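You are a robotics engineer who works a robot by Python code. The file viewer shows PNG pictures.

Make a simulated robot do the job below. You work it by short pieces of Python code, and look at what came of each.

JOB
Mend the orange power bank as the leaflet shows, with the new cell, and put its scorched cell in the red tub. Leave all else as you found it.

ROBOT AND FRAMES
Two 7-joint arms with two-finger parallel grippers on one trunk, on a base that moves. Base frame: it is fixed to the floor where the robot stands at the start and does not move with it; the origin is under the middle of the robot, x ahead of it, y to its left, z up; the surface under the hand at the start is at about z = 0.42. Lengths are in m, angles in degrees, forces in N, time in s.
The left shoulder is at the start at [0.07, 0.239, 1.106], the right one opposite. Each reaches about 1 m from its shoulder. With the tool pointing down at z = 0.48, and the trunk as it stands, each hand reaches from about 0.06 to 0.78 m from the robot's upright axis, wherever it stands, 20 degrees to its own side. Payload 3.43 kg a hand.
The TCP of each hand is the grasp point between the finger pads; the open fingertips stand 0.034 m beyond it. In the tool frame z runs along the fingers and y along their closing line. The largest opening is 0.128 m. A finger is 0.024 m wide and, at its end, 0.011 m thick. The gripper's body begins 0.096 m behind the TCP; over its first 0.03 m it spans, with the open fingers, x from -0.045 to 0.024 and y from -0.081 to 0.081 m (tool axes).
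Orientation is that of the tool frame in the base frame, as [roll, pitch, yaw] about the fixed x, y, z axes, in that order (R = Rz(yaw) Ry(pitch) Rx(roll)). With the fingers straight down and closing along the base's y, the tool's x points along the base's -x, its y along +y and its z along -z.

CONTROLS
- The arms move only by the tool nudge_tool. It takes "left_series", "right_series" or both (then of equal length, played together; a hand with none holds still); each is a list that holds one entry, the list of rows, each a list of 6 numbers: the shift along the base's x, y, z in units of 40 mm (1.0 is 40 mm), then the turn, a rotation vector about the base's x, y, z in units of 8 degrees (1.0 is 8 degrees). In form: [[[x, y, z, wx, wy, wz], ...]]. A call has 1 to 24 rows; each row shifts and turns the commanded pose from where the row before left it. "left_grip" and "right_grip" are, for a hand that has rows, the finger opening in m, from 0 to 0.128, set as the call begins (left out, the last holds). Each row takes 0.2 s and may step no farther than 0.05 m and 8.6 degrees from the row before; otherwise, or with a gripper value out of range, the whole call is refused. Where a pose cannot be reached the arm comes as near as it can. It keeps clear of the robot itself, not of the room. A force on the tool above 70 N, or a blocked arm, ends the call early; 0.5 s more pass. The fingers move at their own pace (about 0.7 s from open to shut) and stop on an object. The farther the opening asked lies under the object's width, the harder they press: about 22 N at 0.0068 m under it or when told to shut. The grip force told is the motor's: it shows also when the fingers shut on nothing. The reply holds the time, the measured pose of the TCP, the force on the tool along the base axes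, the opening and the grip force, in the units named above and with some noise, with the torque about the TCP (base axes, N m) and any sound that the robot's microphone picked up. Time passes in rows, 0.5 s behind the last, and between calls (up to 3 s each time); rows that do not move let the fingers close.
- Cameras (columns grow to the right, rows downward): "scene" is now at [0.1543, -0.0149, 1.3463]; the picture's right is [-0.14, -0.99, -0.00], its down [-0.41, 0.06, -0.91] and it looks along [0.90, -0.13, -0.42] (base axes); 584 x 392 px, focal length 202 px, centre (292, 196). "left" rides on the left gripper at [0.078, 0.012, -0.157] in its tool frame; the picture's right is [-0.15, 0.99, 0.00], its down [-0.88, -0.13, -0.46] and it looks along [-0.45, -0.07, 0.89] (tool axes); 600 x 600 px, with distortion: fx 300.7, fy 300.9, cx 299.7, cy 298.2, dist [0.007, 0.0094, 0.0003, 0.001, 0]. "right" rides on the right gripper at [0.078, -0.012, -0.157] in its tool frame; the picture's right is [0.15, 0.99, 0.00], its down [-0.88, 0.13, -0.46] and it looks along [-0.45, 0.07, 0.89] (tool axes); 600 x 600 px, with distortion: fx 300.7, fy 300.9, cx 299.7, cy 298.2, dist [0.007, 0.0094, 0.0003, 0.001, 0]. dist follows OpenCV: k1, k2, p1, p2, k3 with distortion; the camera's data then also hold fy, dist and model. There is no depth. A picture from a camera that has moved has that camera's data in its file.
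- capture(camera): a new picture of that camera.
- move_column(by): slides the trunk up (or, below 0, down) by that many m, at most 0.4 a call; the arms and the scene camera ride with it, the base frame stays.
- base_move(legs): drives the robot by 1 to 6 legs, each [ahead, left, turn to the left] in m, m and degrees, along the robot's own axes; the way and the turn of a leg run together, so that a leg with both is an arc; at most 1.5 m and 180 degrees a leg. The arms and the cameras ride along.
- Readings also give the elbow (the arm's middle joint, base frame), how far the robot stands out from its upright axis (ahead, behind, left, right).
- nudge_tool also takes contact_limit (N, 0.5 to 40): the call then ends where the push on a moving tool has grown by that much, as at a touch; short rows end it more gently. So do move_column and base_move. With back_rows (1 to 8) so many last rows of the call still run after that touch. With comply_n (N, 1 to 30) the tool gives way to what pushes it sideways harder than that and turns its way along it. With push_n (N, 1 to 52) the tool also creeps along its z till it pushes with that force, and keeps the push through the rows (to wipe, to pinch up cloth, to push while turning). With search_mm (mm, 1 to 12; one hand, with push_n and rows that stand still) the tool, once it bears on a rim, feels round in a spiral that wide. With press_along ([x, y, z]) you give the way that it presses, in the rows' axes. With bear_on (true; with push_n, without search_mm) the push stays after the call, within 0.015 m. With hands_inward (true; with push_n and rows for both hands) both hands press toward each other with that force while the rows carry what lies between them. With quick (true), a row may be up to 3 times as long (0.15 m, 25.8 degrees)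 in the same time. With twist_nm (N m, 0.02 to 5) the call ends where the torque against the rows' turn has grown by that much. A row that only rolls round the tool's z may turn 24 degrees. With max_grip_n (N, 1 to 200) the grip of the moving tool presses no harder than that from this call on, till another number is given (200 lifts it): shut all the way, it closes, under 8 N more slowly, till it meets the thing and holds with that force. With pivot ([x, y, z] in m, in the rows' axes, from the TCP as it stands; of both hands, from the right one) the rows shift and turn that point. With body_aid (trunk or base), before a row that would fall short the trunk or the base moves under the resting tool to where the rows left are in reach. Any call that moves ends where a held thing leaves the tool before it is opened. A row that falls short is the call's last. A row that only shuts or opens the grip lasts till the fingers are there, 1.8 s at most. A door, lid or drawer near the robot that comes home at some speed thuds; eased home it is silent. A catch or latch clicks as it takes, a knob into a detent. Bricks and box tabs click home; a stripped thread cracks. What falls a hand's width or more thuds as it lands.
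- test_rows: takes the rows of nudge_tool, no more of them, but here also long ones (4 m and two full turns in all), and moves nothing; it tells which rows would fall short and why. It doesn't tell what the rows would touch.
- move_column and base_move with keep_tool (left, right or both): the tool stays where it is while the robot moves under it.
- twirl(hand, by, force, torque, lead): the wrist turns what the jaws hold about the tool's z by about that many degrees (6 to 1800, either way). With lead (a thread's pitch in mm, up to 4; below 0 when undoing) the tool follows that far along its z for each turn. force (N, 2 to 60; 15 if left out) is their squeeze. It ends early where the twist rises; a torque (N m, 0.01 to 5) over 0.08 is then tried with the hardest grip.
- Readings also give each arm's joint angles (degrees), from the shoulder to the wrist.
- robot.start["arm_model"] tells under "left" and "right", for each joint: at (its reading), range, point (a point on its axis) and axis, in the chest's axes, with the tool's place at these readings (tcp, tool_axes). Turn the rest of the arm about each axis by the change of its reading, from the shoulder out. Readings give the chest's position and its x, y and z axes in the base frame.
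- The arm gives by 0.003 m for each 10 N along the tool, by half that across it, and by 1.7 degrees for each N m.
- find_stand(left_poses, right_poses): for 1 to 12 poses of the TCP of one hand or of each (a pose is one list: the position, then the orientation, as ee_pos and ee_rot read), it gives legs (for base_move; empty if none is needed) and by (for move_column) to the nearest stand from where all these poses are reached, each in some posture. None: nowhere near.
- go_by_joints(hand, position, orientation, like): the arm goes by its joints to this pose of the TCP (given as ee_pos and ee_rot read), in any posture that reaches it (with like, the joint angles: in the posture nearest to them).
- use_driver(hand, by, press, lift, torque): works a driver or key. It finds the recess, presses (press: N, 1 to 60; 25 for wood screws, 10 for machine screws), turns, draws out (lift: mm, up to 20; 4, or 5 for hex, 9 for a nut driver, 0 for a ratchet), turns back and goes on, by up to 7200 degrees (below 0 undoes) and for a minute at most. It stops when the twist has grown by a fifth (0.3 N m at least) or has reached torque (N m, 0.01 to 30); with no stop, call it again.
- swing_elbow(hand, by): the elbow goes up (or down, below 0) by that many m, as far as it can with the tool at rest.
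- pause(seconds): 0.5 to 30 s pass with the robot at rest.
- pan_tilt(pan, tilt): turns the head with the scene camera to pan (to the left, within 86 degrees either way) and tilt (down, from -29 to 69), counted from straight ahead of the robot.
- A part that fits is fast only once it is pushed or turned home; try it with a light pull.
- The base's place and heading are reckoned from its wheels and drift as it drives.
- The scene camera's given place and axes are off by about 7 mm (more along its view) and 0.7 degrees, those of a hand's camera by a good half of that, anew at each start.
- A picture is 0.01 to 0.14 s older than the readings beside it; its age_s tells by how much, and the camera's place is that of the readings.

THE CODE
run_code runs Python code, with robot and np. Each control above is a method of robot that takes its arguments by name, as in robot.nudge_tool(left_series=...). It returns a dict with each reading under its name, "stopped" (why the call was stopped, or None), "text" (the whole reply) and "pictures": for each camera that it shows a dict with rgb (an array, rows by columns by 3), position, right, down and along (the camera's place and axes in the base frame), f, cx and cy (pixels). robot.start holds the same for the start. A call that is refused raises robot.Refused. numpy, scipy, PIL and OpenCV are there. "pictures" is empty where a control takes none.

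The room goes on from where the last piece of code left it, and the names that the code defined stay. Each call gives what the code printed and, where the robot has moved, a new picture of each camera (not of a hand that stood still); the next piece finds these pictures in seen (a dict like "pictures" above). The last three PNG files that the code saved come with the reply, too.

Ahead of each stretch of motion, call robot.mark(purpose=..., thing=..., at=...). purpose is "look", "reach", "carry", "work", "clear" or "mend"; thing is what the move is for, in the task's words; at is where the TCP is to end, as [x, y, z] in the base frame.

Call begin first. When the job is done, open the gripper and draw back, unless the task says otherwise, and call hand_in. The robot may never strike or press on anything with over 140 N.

Request:
begin()

```text
The code runs in /workdir/runs/start0.
clock: 0.0
left_ee_pos: [0.5057, 0.1332, 1.1306]
left_ee_rot: [179.9, -0.1, -179.9]
left_ft_force: [0.0, 0.7, 0.5]
left_torque: [-0.04, 0.0, 0.0]
left_gripper_width: 0.1279
left_gripper_force: 0.0
left_joint angles: [106.9, 31.1, -69.8, 106.7, 113.7, -112.3, 83.0]
left_elbow: [0.4346, 0.4356, 1.2293]
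right_ee_pos: [0.5497, -0.3243, 1.0789]
right_ee_rot: [-180.0, -0.2, 180.0]
right_ft_force: [-0.1, 0.6, -0.5]
right_torque: [0.01, -0.02, -0.01]
right_gripper_width: 0.1279
right_gripper_force: 0.0
right_joint angles: [100.1, 51.7, -69.9, 104.1, -76.2, 115.2, -123.5]
right_elbow: [0.3516, -0.5558, 1.1645]
trunk travel left (down, up): [-0.586, 0.354]
robot x, y, heading: [0.0009, 0.0022, -0.1]
stands out: [0.607, 0.299, 0.511, 0.64]
chest position: [0.0039, -0.0013, 1.1047]
chest axes: [[1.0, 0.0, -0.0041], [0.0, 1.0, 0.0007], [0.0041, -0.0007, 1.0]]
head pan, tilt: [-8.0, 24.4]
at 0 s; pictures: scene, right, left
```

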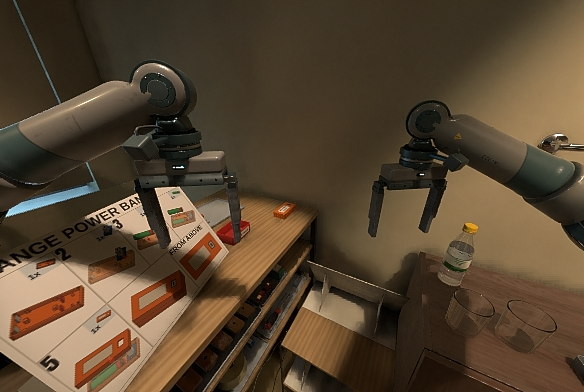

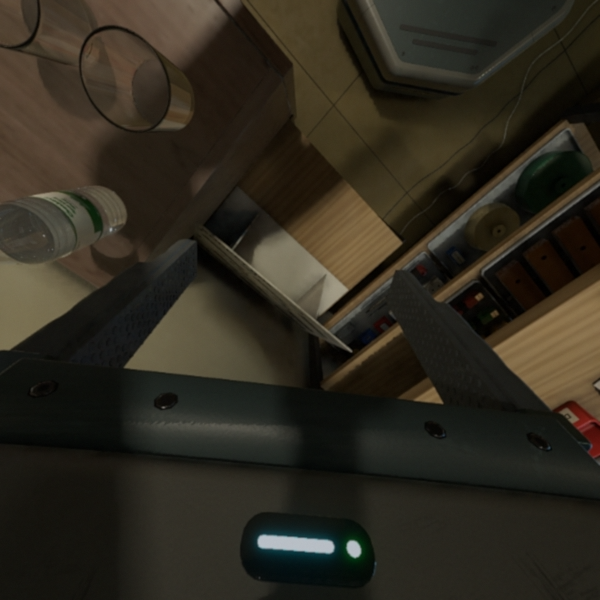

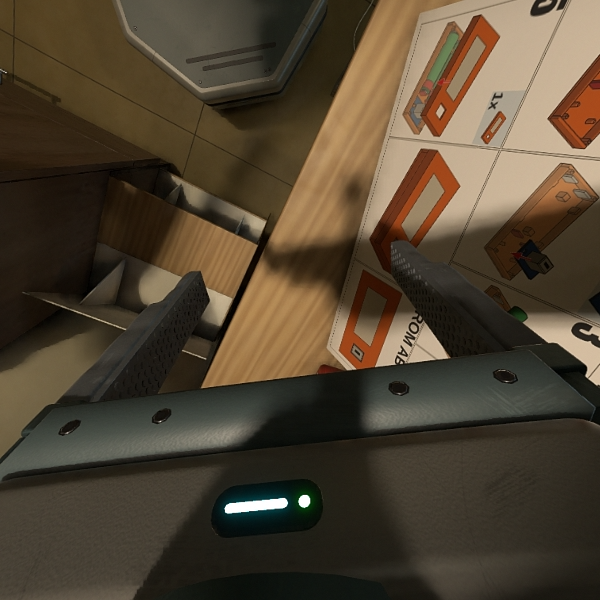

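```python
import cv2, numpy as np
from PIL import Image
print(robot.start.keys())
for k,v in robot.start['pictures'].items():
    print(k,{a:(b if a!='rgb' else b.shape) for a,b in v.items()})
print(robot.start['arm_model'])
def save(p,name,box=None,s=2,gain=1.0):
    im=p['rgb'] if isinstance(p,dict) else p
    if box: im=im[box[1]:box[3],box[0]:box[2]]
    im=np.clip(255*(im/255.)**(1/gain),0,255).astype(np.uint8)
    im=cv2.resize(im,None,fx=s,fy=s,interpolation=cv2.INTER_CUBIC)
    Image.fromarray(im).save(name)
save(robot.start['pictures']['scene'],'a.png',s=3,gain=1.4)
save(robot.start['pictures']['left'],'b.png',box=(300,0,600,400),s=3,gain=1.3)
```

```text
dict_keys(['stopped', 'text', 'clock', 'left_ee_pos', 'left_ee_rot', 'left_ft_force', 'left_torque', 'left_gripper_width', 'left_gripper_force', 'left_joint angles', 'left_elbow', 'right_ee_pos', 'right_ee_rot', 'right_ft_force', 'right_torque', 'right_gripper_width', 'right_gripper_force', 'right_joint angles', 'right_elbow', 'trunk travel left (down, up)', 'robot x, y, heading', 'stands out', 'chest position', 'chest axes', 'head pan, tilt', 'pictures', 'arm_model'])
scene {'position': array([ 0.1543, -0.0149,  1.3463]), 'right': array([-1.399e-01, -9.902e-01, -1.000e-04]), 'down': array([-0.4122,  0.0583, -0.9092]), 'along': array([ 0.9003, -0.1272, -0.4163]), 'f': 202.3, 'cx': 292.0, 'cy': 196.0, 'age_s': 0.021, 'rgb': (392, 584, 3)}
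right {'position': array([ 0.4733, -0.3346,  1.2365]), 'right': array([-1.464e-01,  9.892e-01, -6.000e-04]), 'down': array([0.8816, 0.1307, 0.4535]), 'along': array([ 0.4486,  0.0659, -0.8913]), 'f': 300.7, 'cx': 299.7, 'cy': 298.2, 'fy': 300.9, 'dist': array([0.007 , 0.0094, 0.0003, 0.001 , 0.    ]), 'model': 'radial', 'age_s': 0.027, 'rgb': (600, 600, 3)}
left {'position': array([0.4272, 0.1448, 1.2867]), 'right': array([1.453e-01, 9.894e-01, 6.000e-04]), 'down': array([ 0.8819, -0.1297,  0.4533]), 'along': array([ 0.4486, -0.0653, -0.8914]), 'f': 300.7, 'cx': 299.7, 'cy': 298.2, 'fy': 300.9, 'dist': array([0.007 , 0.0094, 0.0003, 0.001 , 0.    ]), 'model': 'radial', 'age_s': 0.039, 'rgb': (600, 600, 3)}
{'left': {'at': [106.94, 31.13, -69.81, 106.73, 113.72, -112.32, 83.0], 'range': [[-66.0, 170.0], [-23.0, 147.0], [-147.0, 147.0], [2.0, 144.0], [-164.0, 164.0], [-115.0, 115.0], [-172.0, 172.0]], 'point': [[0.0655, 0.1641, 0.0005], [0.0655, 0.2402, 0.0005], [0.1706, 0.3067, 0.0329], [0.4277, 0.4355, 0.1241], [0.4686, 0.3453, 0.1774], [0.494, 0.1352, 0.2646], [0.4943, 0.1352, 0.2096]], 'axis': [[0.0, -1.0, 0.0007], [-0.2953, 0.0007, 0.9554], [-0.8178, -0.5171, -0.2524], [0.4476, -0.296, -0.8438], [-0.111, 0.9179, -0.3809], [-0.9924, -0.1227, -0.0067], [-0.0068, 0.0004, 1.0]], 'slides': [False, False, False, False, False, False, False], 'tcp': [0.4956, 0.1351, 0.0286], 'tool_axes': [[-1.0, -0.001, -0.0068], [-0.001, 1.0, -0.0004], [0.0068, -0.0004, -1.0]]}, 'right': {'at': [100.08, 51.73, -69.88, 104.05, -76.16, 115.21, -123.47], 'range': [[-66.0, 170.0], [-23.0, 147.0], [-147.0, 147.0], [2.0, 144.0], [-164.0, 164.0], [-115.0, 115.0], [-172.0, 172.0]], 'point': [[0.0655, -0.1625, 0.0007], [0.0655, -0.2387, 0.0008], [0.1438, -0.3396, 0.0151], [0.3482, -0.556, 0.0639], [0.4262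, -0.4949, 0.1173], [0.5397, -0.3221, 0.2155], [0.5401, -0.3221, 0.1605]], 'axis': [[0.0, -1.0, 0.0007], [0.179, -0.0007, -0.9838], [0.6093, -0.7851, 0.1114], [-0.4338, -0.2124, 0.8756], [0.496, 0.755, 0.4289], [-0.8342, 0.5515, -0.0063], [0.007, -0.0007, -1.0]], 'slides': [False, False, False, False, False, False, False], 'tcp': [0.5413, -0.3223, -0.0205], 'tool_axes': [[-1.0, 0.0001, -0.007], [0.0001, 1.0, -0.0007], [0.007, -0.0007, -1.0]]}}
at 0 s; pictures: a.png, b.png
```

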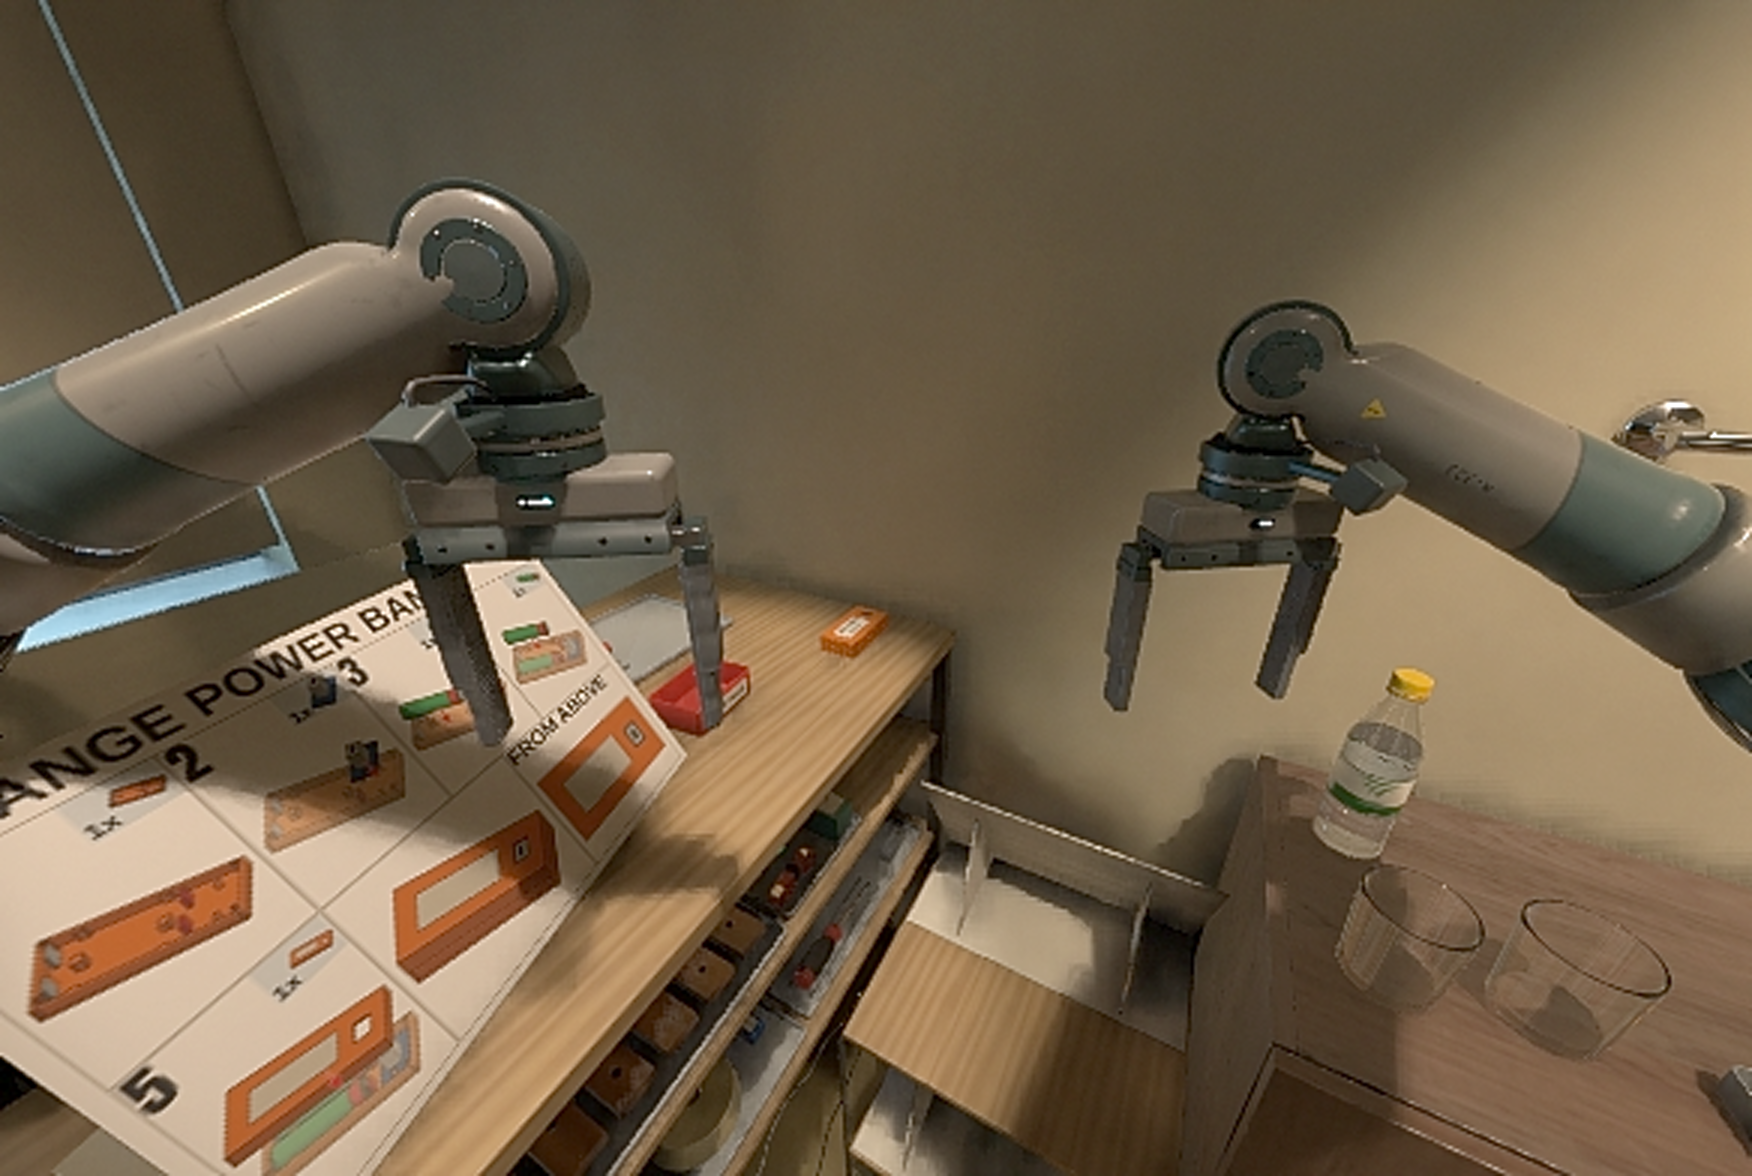

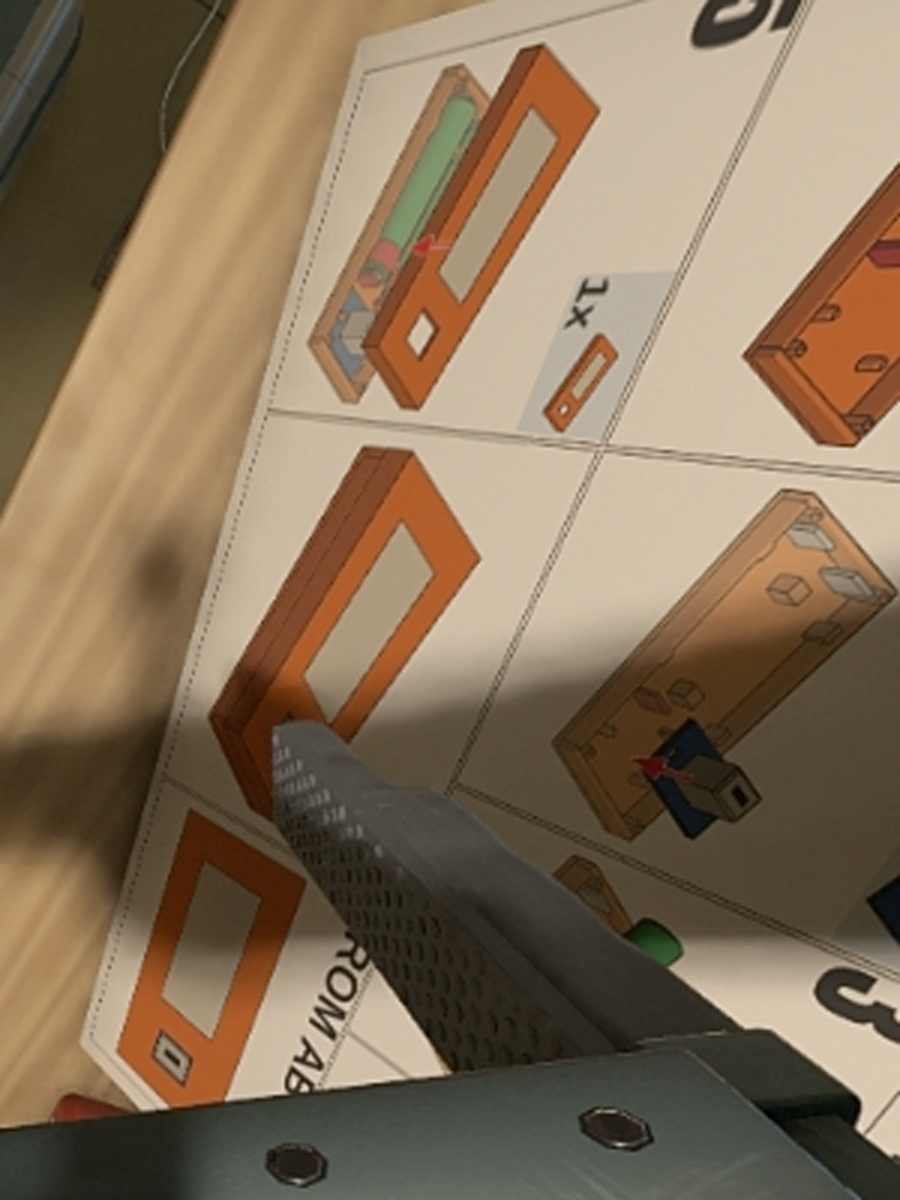

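```python
robot.mark(purpose="look", thing="leaflet", at=[0.5057,0.1332,1.1306])
r=robot.pan_tilt(pan=35,tilt=35)
print(r['text'])
p1=robot.capture(camera='scene')['pictures']['scene']
save(p1,'a.png',s=3,gain=1.3)
```

```text
clock: 1.5
left_ee_pos: [0.5061, 0.1336, 1.1309]
left_ee_rot: [179.9, -0.1, -179.9]
left_ft_force: [0.0, -0.4, -0.7]
left_torque: [0.0, 0.01, 0.02]
left_gripper_width: 0.1279
left_gripper_force: 0.1
left_joint angles: [107.0, 31.1, -69.8, 106.6, 113.7, -112.4, 82.9]
left_elbow: [0.4346, 0.4356, 1.2293]
right_ee_pos: [0.5498, -0.3243, 1.0787]
right_ee_rot: [179.9, -0.2, 180.0]
right_ft_force: [-0.3, 0.6, -0.3]
right_torque: [0.0, 0.02, 0.0]
right_gripper_width: 0.1279
right_gripper_force: 0.1
right_joint angles: [100.0, 51.7, -69.9, 104.0, -76.1, 115.2, -123.5]
right_elbow: [0.3516, -0.5558, 1.1645]
trunk travel left (down, up): [-0.586, 0.354]
robot x, y, heading: [0.0009, 0.0022, -0.1]
stands out: [0.607, 0.299, 0.511, 0.64]
chest position: [0.0039, -0.0013, 1.1047]
chest axes: [[1.0, 0.0, -0.0041], [0.0, 1.0, 0.0007], [0.0041, -0.0007, 1.0]]
head pan, tilt: [35.0, 34.9]
at 2 s; pictures: scene, a.png
```

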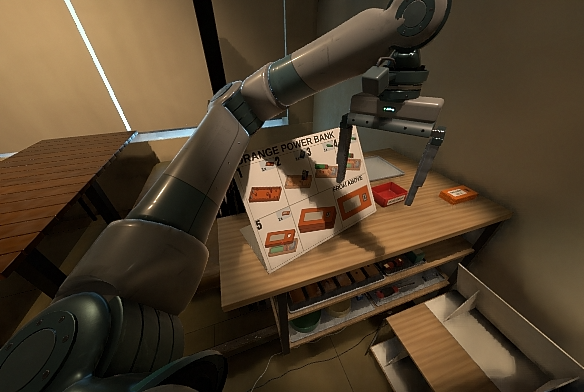

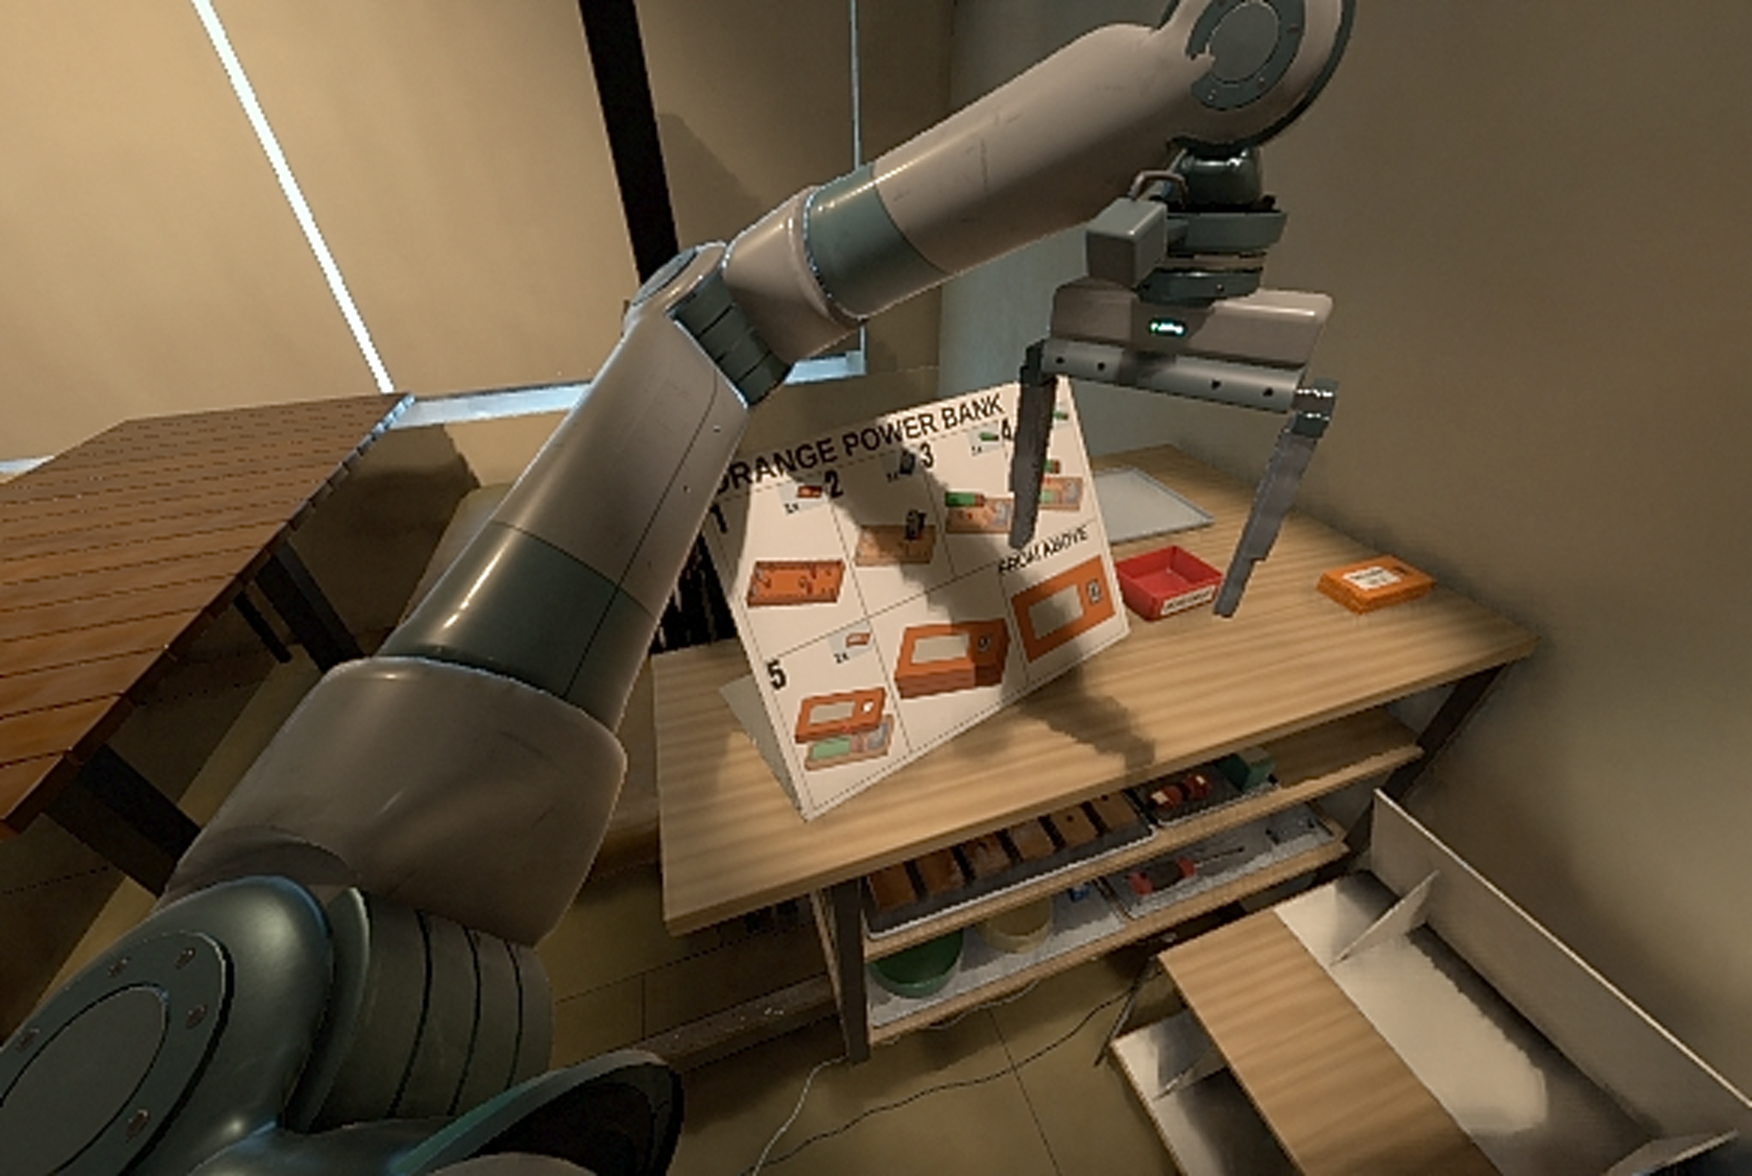

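```python
from scipy.spatial.transform import Rotation as Rot
def ray(p,u,v):
    if 'dist' in p:
        K=np.array([[p['f'],0,p['cx']],[0,p['fy'],p['cy']],[0,0,1]])
        x,y=cv2.undistortPoints(np.array([[[u,v]]],float),K,np.array(p['dist']))[0,0]
    else:
        x,y=(u-p['cx'])/p['f'],(v-p['cy'])/p['f']
    d=p['along']+x*p['right']+y*p['down']
    return np.array(p['position']),d/np.linalg.norm(d)
def onz(p,u,v,z):
    o,d=ray(p,u,v); return o+d*(z-o[2])/d[2]
def tri(*obs):
    A=np.zeros((3,3));b=np.zeros(3);rs=[]
    for p,u,v in obs:
        o,d=ray(p,u,v);M=np.eye(3)-np.outer(d,d);A+=M;b+=M@o;rs.append((o,M))
    X=np.linalg.solve(A,b)
    return X.round(4),[round(float(np.linalg.norm(M@(X-o))),4) for o,M in rs]
def proj(p,X):
    X=np.atleast_2d(X)-p['position']
    c=np.stack([X@p['right'],X@p['down'],X@p['along']],1)
    if 'dist' in p:
        K=np.array([[p['f'],0,p['cx']],[0,p['fy'],p['cy']],[0,0,1]])
        return cv2.projectPoints(c,np.zeros(3),np.zeros(3),K,np.array(p['dist']))[0][:,0]
    return np.stack([p['cx']+p['f']*c[:,0]/c[:,2],p['cy']+p['f']*c[:,1]/c[:,2]],1)
np.set_printoptions(precision=4,suppress=True)
S0=robot.start['pictures']['scene'];L0=robot.start['pictures']['left'];R0=robot.start['pictures']['right']
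print(tri((p1,805/3,820/3),(L0,419,14)))
print(tri((p1,1130/3,632/3),(L0,326.7,348),(S0,687/3,755/3)))
# low rack corner
print('rack',tri((p1,1160/3,955/3),(R0,402,243),(S0,843/3,1035/3)))
print('rack back',tri((p1,1377/3,790/3),(R0,352,351),(S0,922/3,783/3)))
print('cab',tri((S0,1263/3,757/3),(R0,100,289)))
```

```text
(array([0.3361, 0.27  , 0.9012]), [0.004, 0.004])
(array([0.7386, 0.1318, 0.8793]), [0.0099, 0.0155, 0.0082])
rack (array([ 0.6579, -0.0369,  0.4589]), [0.0038, 0.0056, 0.0091])
rack back (array([ 0.8328, -0.1732,  0.7221]), [0.0032, 0.0059, 0.0091])
cab (array([ 0.7241, -0.6219,  0.7986]), [0.0003, 0.0003])
at 2 s; pictures: none, as the robot has not moved
```

```python
for z in (0.88,0.90):
  print('z',z)
  for n,(u,v) in dict(fl=(665,920),fr=(1538,635),br=(1170,445),bl=(652,655),bank=(1375,590),tub=(1165,600),trayFR=(1213,522),trayBR=(1135,467)).items():
    print(n,onz(p1,u/3,v/3,z))
  for n,(u,v) in dict(fr=(955,632),br=(680,565),bank=(853,635),tub=(700,712),trayFR=(733,625)).items():
    print('S0',n,onz(S0,u/3,v/3,z))
print('cab',[onz(S0,u/3,v/3,0.80) for u,v in [(1263,757),(1275,1045),(1752,880),(1620,1176)]])
print('cab R0',[onz(R0,u,v,0.80) for u,v in [(293,65),(240,0),(100,289)]])
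print('rack',[onz(R0,u,v,0.44) for u,v in [(402,243),(295,125),(348,290),(240,185)]])
print('base',[onz(R0,u,v,0.2) for u,v in [(395,75),(470,85),(570,0),(355,0)]])
save(R0,'a.png',s=2,gain=1.6)
save(L0,'b.png',s=2,gain=1.5)
```

```text
z 0.88
fl [0.226  0.3063 0.88  ]
fr [ 1.0127 -0.2604  0.88  ]
br [1.3706 0.2294 0.88  ]
bl [0.4071 0.5507 0.88  ]
bank [ 1.0139 -0.1047  0.88  ]
tub [0.8394 0.1091 0.88  ]
trayFR [1.0889 0.1002 0.88  ]
trayBR [1.2278 0.2552 0.88  ]
S0 fr [ 0.9784 -0.2584  0.88  ]
S0 br [1.3281 0.2176 0.88  ]
S0 bank [ 0.9913 -0.0965  0.88  ]
S0 tub [0.8178 0.1182 0.88  ]
S0 trayFR [1.052  0.0935 0.88  ]
z 0.9
fl [0.2219 0.295  0.9   ]
fr [ 0.9735 -0.2464  0.9   ]
br [1.3154 0.2216 0.9   ]
bl [0.3949 0.5286 0.9   ]
bank [ 0.9746 -0.0977  0.9   ]
tub [0.8079 0.1066 0.9   ]
trayFR [1.0462 0.0982 0.9   ]
trayBR [1.179  0.2462 0.9   ]
S0 fr [ 0.943 -0.248  0.9  ]
S0 br [1.2777 0.2076 0.9   ]
S0 bank [ 0.9554 -0.093   0.9   ]
S0 tub [0.7894 0.1125 0.9   ]
S0 trayFR [1.0135 0.0889 0.9   ]
cab [array([ 0.7224, -0.6206,  0.8   ]), array([ 0.4014, -0.3792,  0.8   ]), array([ 0.4742, -0.9927,  0.8   ]), array([ 0.293 , -0.5559,  0.8   ])]
cab R0 [array([ 0.3935, -0.3547,  0.8   ]), array([ 0.3478, -0.4184,  0.8   ]), array([ 0.7235, -0.6208,  0.8   ])]
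rack [array([ 0.6673, -0.0259,  0.44  ]), array([ 0.4352, -0.3518,  0.44  ]), array([ 0.8268, -0.1397,  0.44  ]), array([ 0.583 , -0.4694,  0.44  ])]
base [array([ 0.2652, -0.0977,  0.2   ]), array([0.2586, 0.1172, 0.2   ]), array([0.0668, 0.288 , 0.2   ]), array([ 0.1329, -0.2441,  0.2   ])]
at 2 s; pictures: a.png, b.png
```

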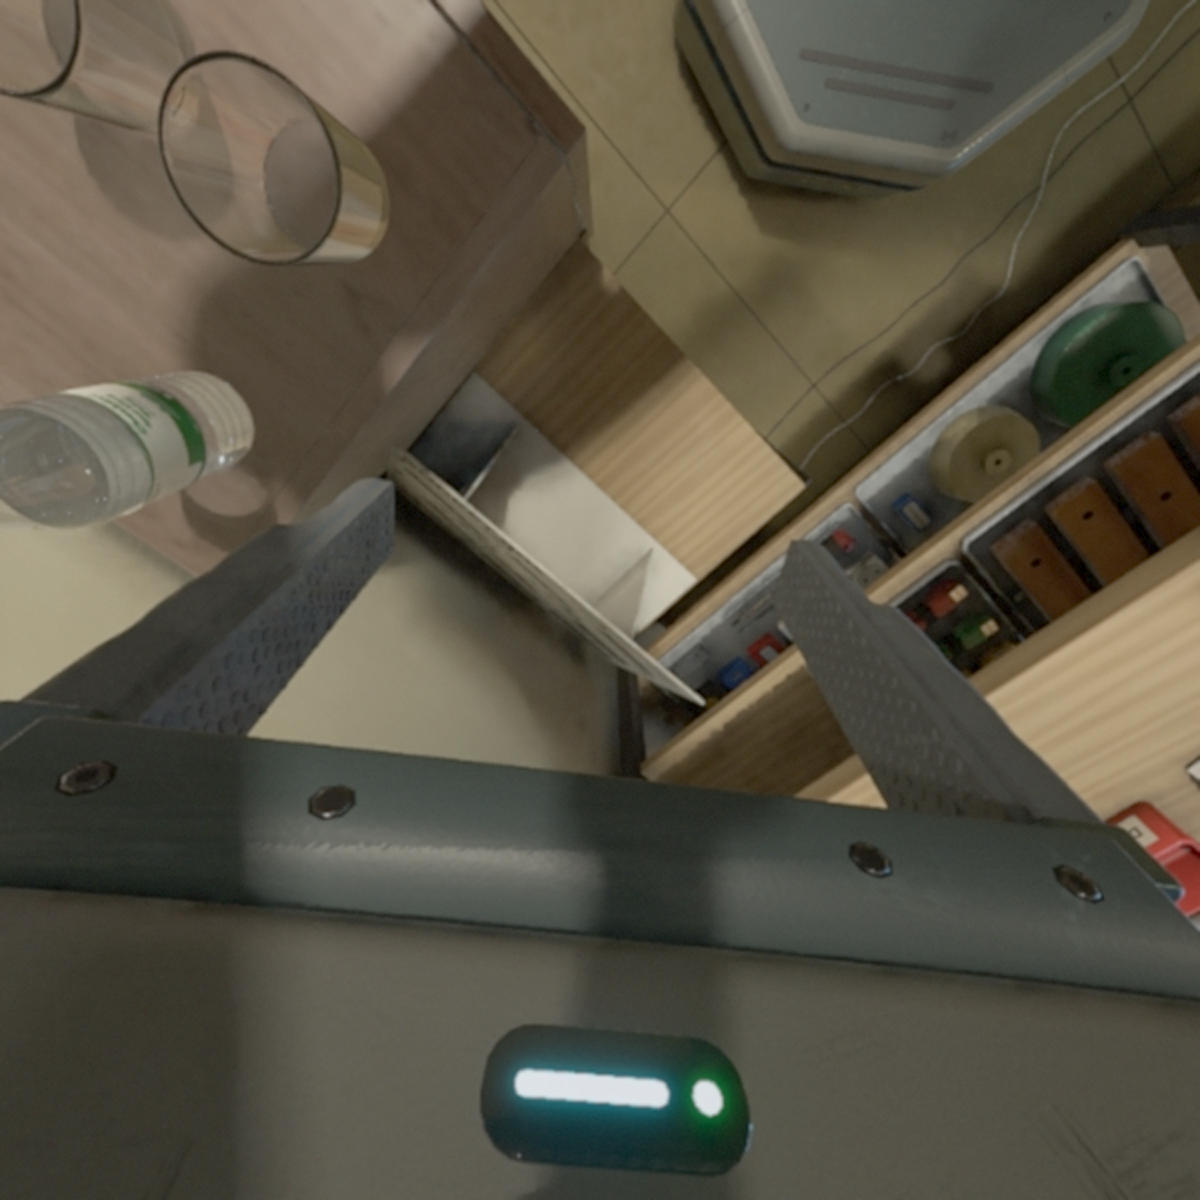

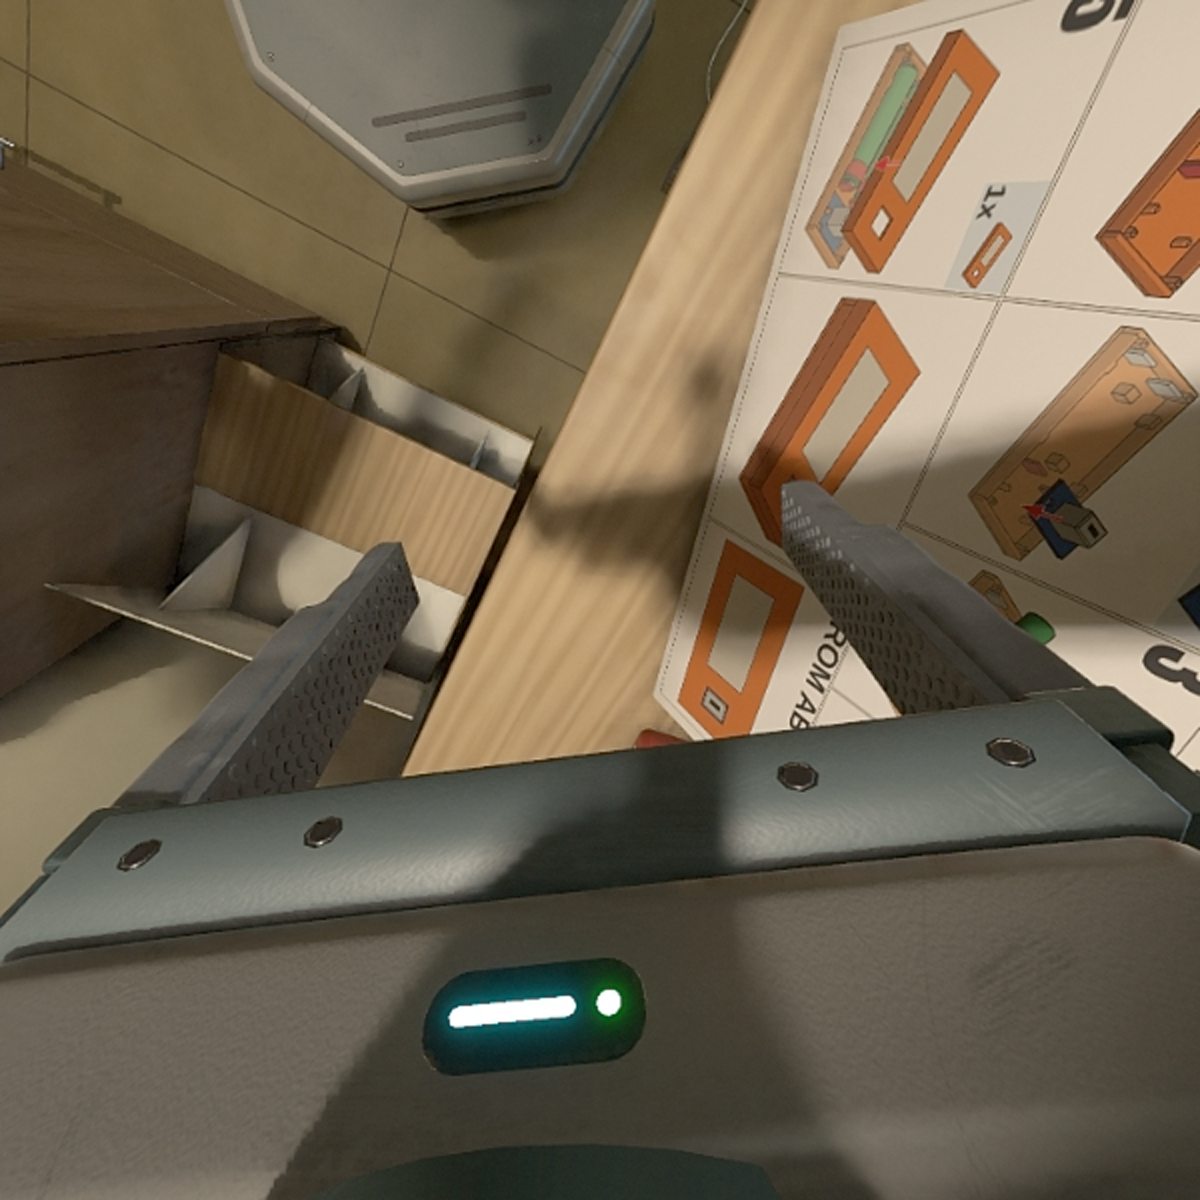

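```python
th=np.radians(-35.8);U=np.array([np.cos(th),np.sin(th),0]);V=np.array([-np.sin(th),np.cos(th),0])
uv=lambda X:(round(float(X@U),3),round(float(X@V),3),round(float(X[2]),3))
print('base c1',tri((R0,783/2,152/2),(L0,405/2,198/2)))
print('base c2',tri((R0,955/2,172/2),(L0,553/2,172/2)))
print('base c1 low',tri((R0,745/2,178/2),(L0,440/2,220/2)))
print('leg',uv(onz(p1,860/3,1062/3,0)))
print('floor cross',tri((R0,667/2,213/2),(L0,390/2,268/2)))
X=tri((R0,806/2,484/2),(L0,516/2,488/2));print('rack corner',X,uv(X[0]))
X=tri((R0,706/2,705/2),(L0,412/2,718/2));print('rack top',X,uv(X[0]))
X=tri((R0,403/2,452/2),(L0,45/2,585/2));print('rack top',X,uv(X[0]))
X=tri((p1,1112/3,1040/3),(L0,533/2,442/2));print('rack low corner',X,uv(X[0]))
X=tri((p1,868/3,1045/3),(R0,1130/2,242/2));print('low shelf corner',X,uv(X[0]))
print('cab floor',uv(onz(L0,345/2,330/2,0)),uv(onz(L0,0,160/2,0)))
print(robot.find_stand(left_poses=[[0.97,-0.06,0.94,180,0,150],[0.93,0.23,0.94,180,0,180]],right_poses=[[0.97,-0.1,0.94,180,0,150]]))
print(robot.find_stand(right_poses=[[0.97,-0.1,0.94,180,0,150]]))
```

```text
base c1 (array([ 0.2738, -0.1164,  0.2432]), [0.0035, 0.0035])
base c2 (array([0.2754, 0.1025, 0.2796]), [0.0008, 0.0008])
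base c1 low (array([ 0.2769, -0.1201,  0.0235]), [0.0006, 0.0006])
leg (0.179, 0.513, 0.0)
floor cross (array([ 0.3377, -0.2371,  0.0013]), [0.0026, 0.0026])
rack corner (array([ 0.6689, -0.0153,  0.4172]), [0.0008, 0.0008]) (0.551, 0.379, 0.417)
rack top (array([ 0.8655, -0.1554,  0.6869]), [0.002, 0.002]) (0.793, 0.38, 0.687)
rack top (array([ 0.6258, -0.4909,  0.6946]), [0.0018, 0.0018]) (0.795, -0.032, 0.695)
rack low corner (array([ 0.6609, -0.0253,  0.1618]), [0.0126, 0.0126]) (0.551, 0.366, 0.162)
low shelf corner (array([0.3508, 0.2202, 0.4796]), [0.0005, 0.0005]) (0.156, 0.384, 0.48)
cab floor (0.553, -0.041, 0.0) (0.571, -0.634, 0.0)
{'stopped': None, 'text': 'legs: [[0.3, 0.075, 0.0]]\nby: 0.0', 'legs': [[0.3, 0.075, 0.0]], 'by': 0.0, 'pictures': {}}
{'stopped': None, 'text': 'legs: [[0.3, 0.075, 0.0]]\nby: 0.0', 'legs': [[0.3, 0.075, 0.0]], 'by': 0.0, 'pictures': {}}
at 2 s; pictures: scene
```

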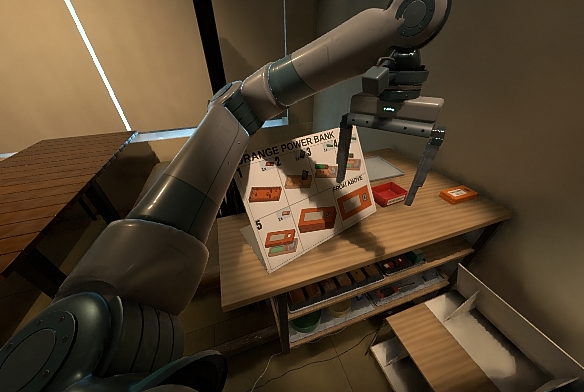

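```python
robot.mark(purpose="reach", thing="orange power bank", at=[0.55,-0.324,1.30])
r=robot.move_column(by=0.22)
print(r['text'])
S1=robot.capture(camera='scene')['pictures']['scene'];L1=robot.capture(camera='left')['pictures']['left'];R1=robot.capture(camera='right')['pictures']['right']
save(S1,'a.png',box=(200,150,560,392),s=5,gain=1.3)
save(L1,'b.png',box=(280,20,600,400),s=4,gain=1.3)
```

```text
clock: 4.9
left_ee_pos: [0.5047, 0.134, 1.3479]
left_ee_rot: [179.9, -0.2, -179.9]
left_ft_force: [0.2, -0.5, 0.1]
left_torque: [0.06, -0.04, 0.0]
left_gripper_width: 0.1279
left_gripper_force: 0.0
left_joint angles: [107.2, 31.2, -70.0, 106.7, 114.0, -112.3, 83.0]
left_elbow: [0.432, 0.433, 1.4463]
right_ee_pos: [0.5521, -0.3236, 1.2986]
right_ee_rot: [179.9, -0.3, 180.0]
right_ft_force: [-0.2, -0.7, 0.4]
right_torque: [-0.01, 0.01, -0.01]
right_gripper_width: 0.1279
right_gripper_force: 0.0
right_joint angles: [100.3, 51.7, -70.1, 104.0, -75.9, 115.2, -123.4]
right_elbow: [0.3537, -0.5588, 1.3857]
trunk travel left (down, up): [-0.806, 0.134]
robot x, y, heading: [0.0009, 0.0022, -0.1]
stands out: [0.608, 0.299, 0.511, 0.64]
chest position: [0.0061, -0.0008, 1.3233]
chest axes: [[1.0, 0.0, -0.0044], [0.0, 1.0, 0.0007], [0.0044, -0.0007, 1.0]]
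head pan, tilt: [35.0, 34.9]
at 5 s; pictures: scene, right, left, a.png, b.png
```

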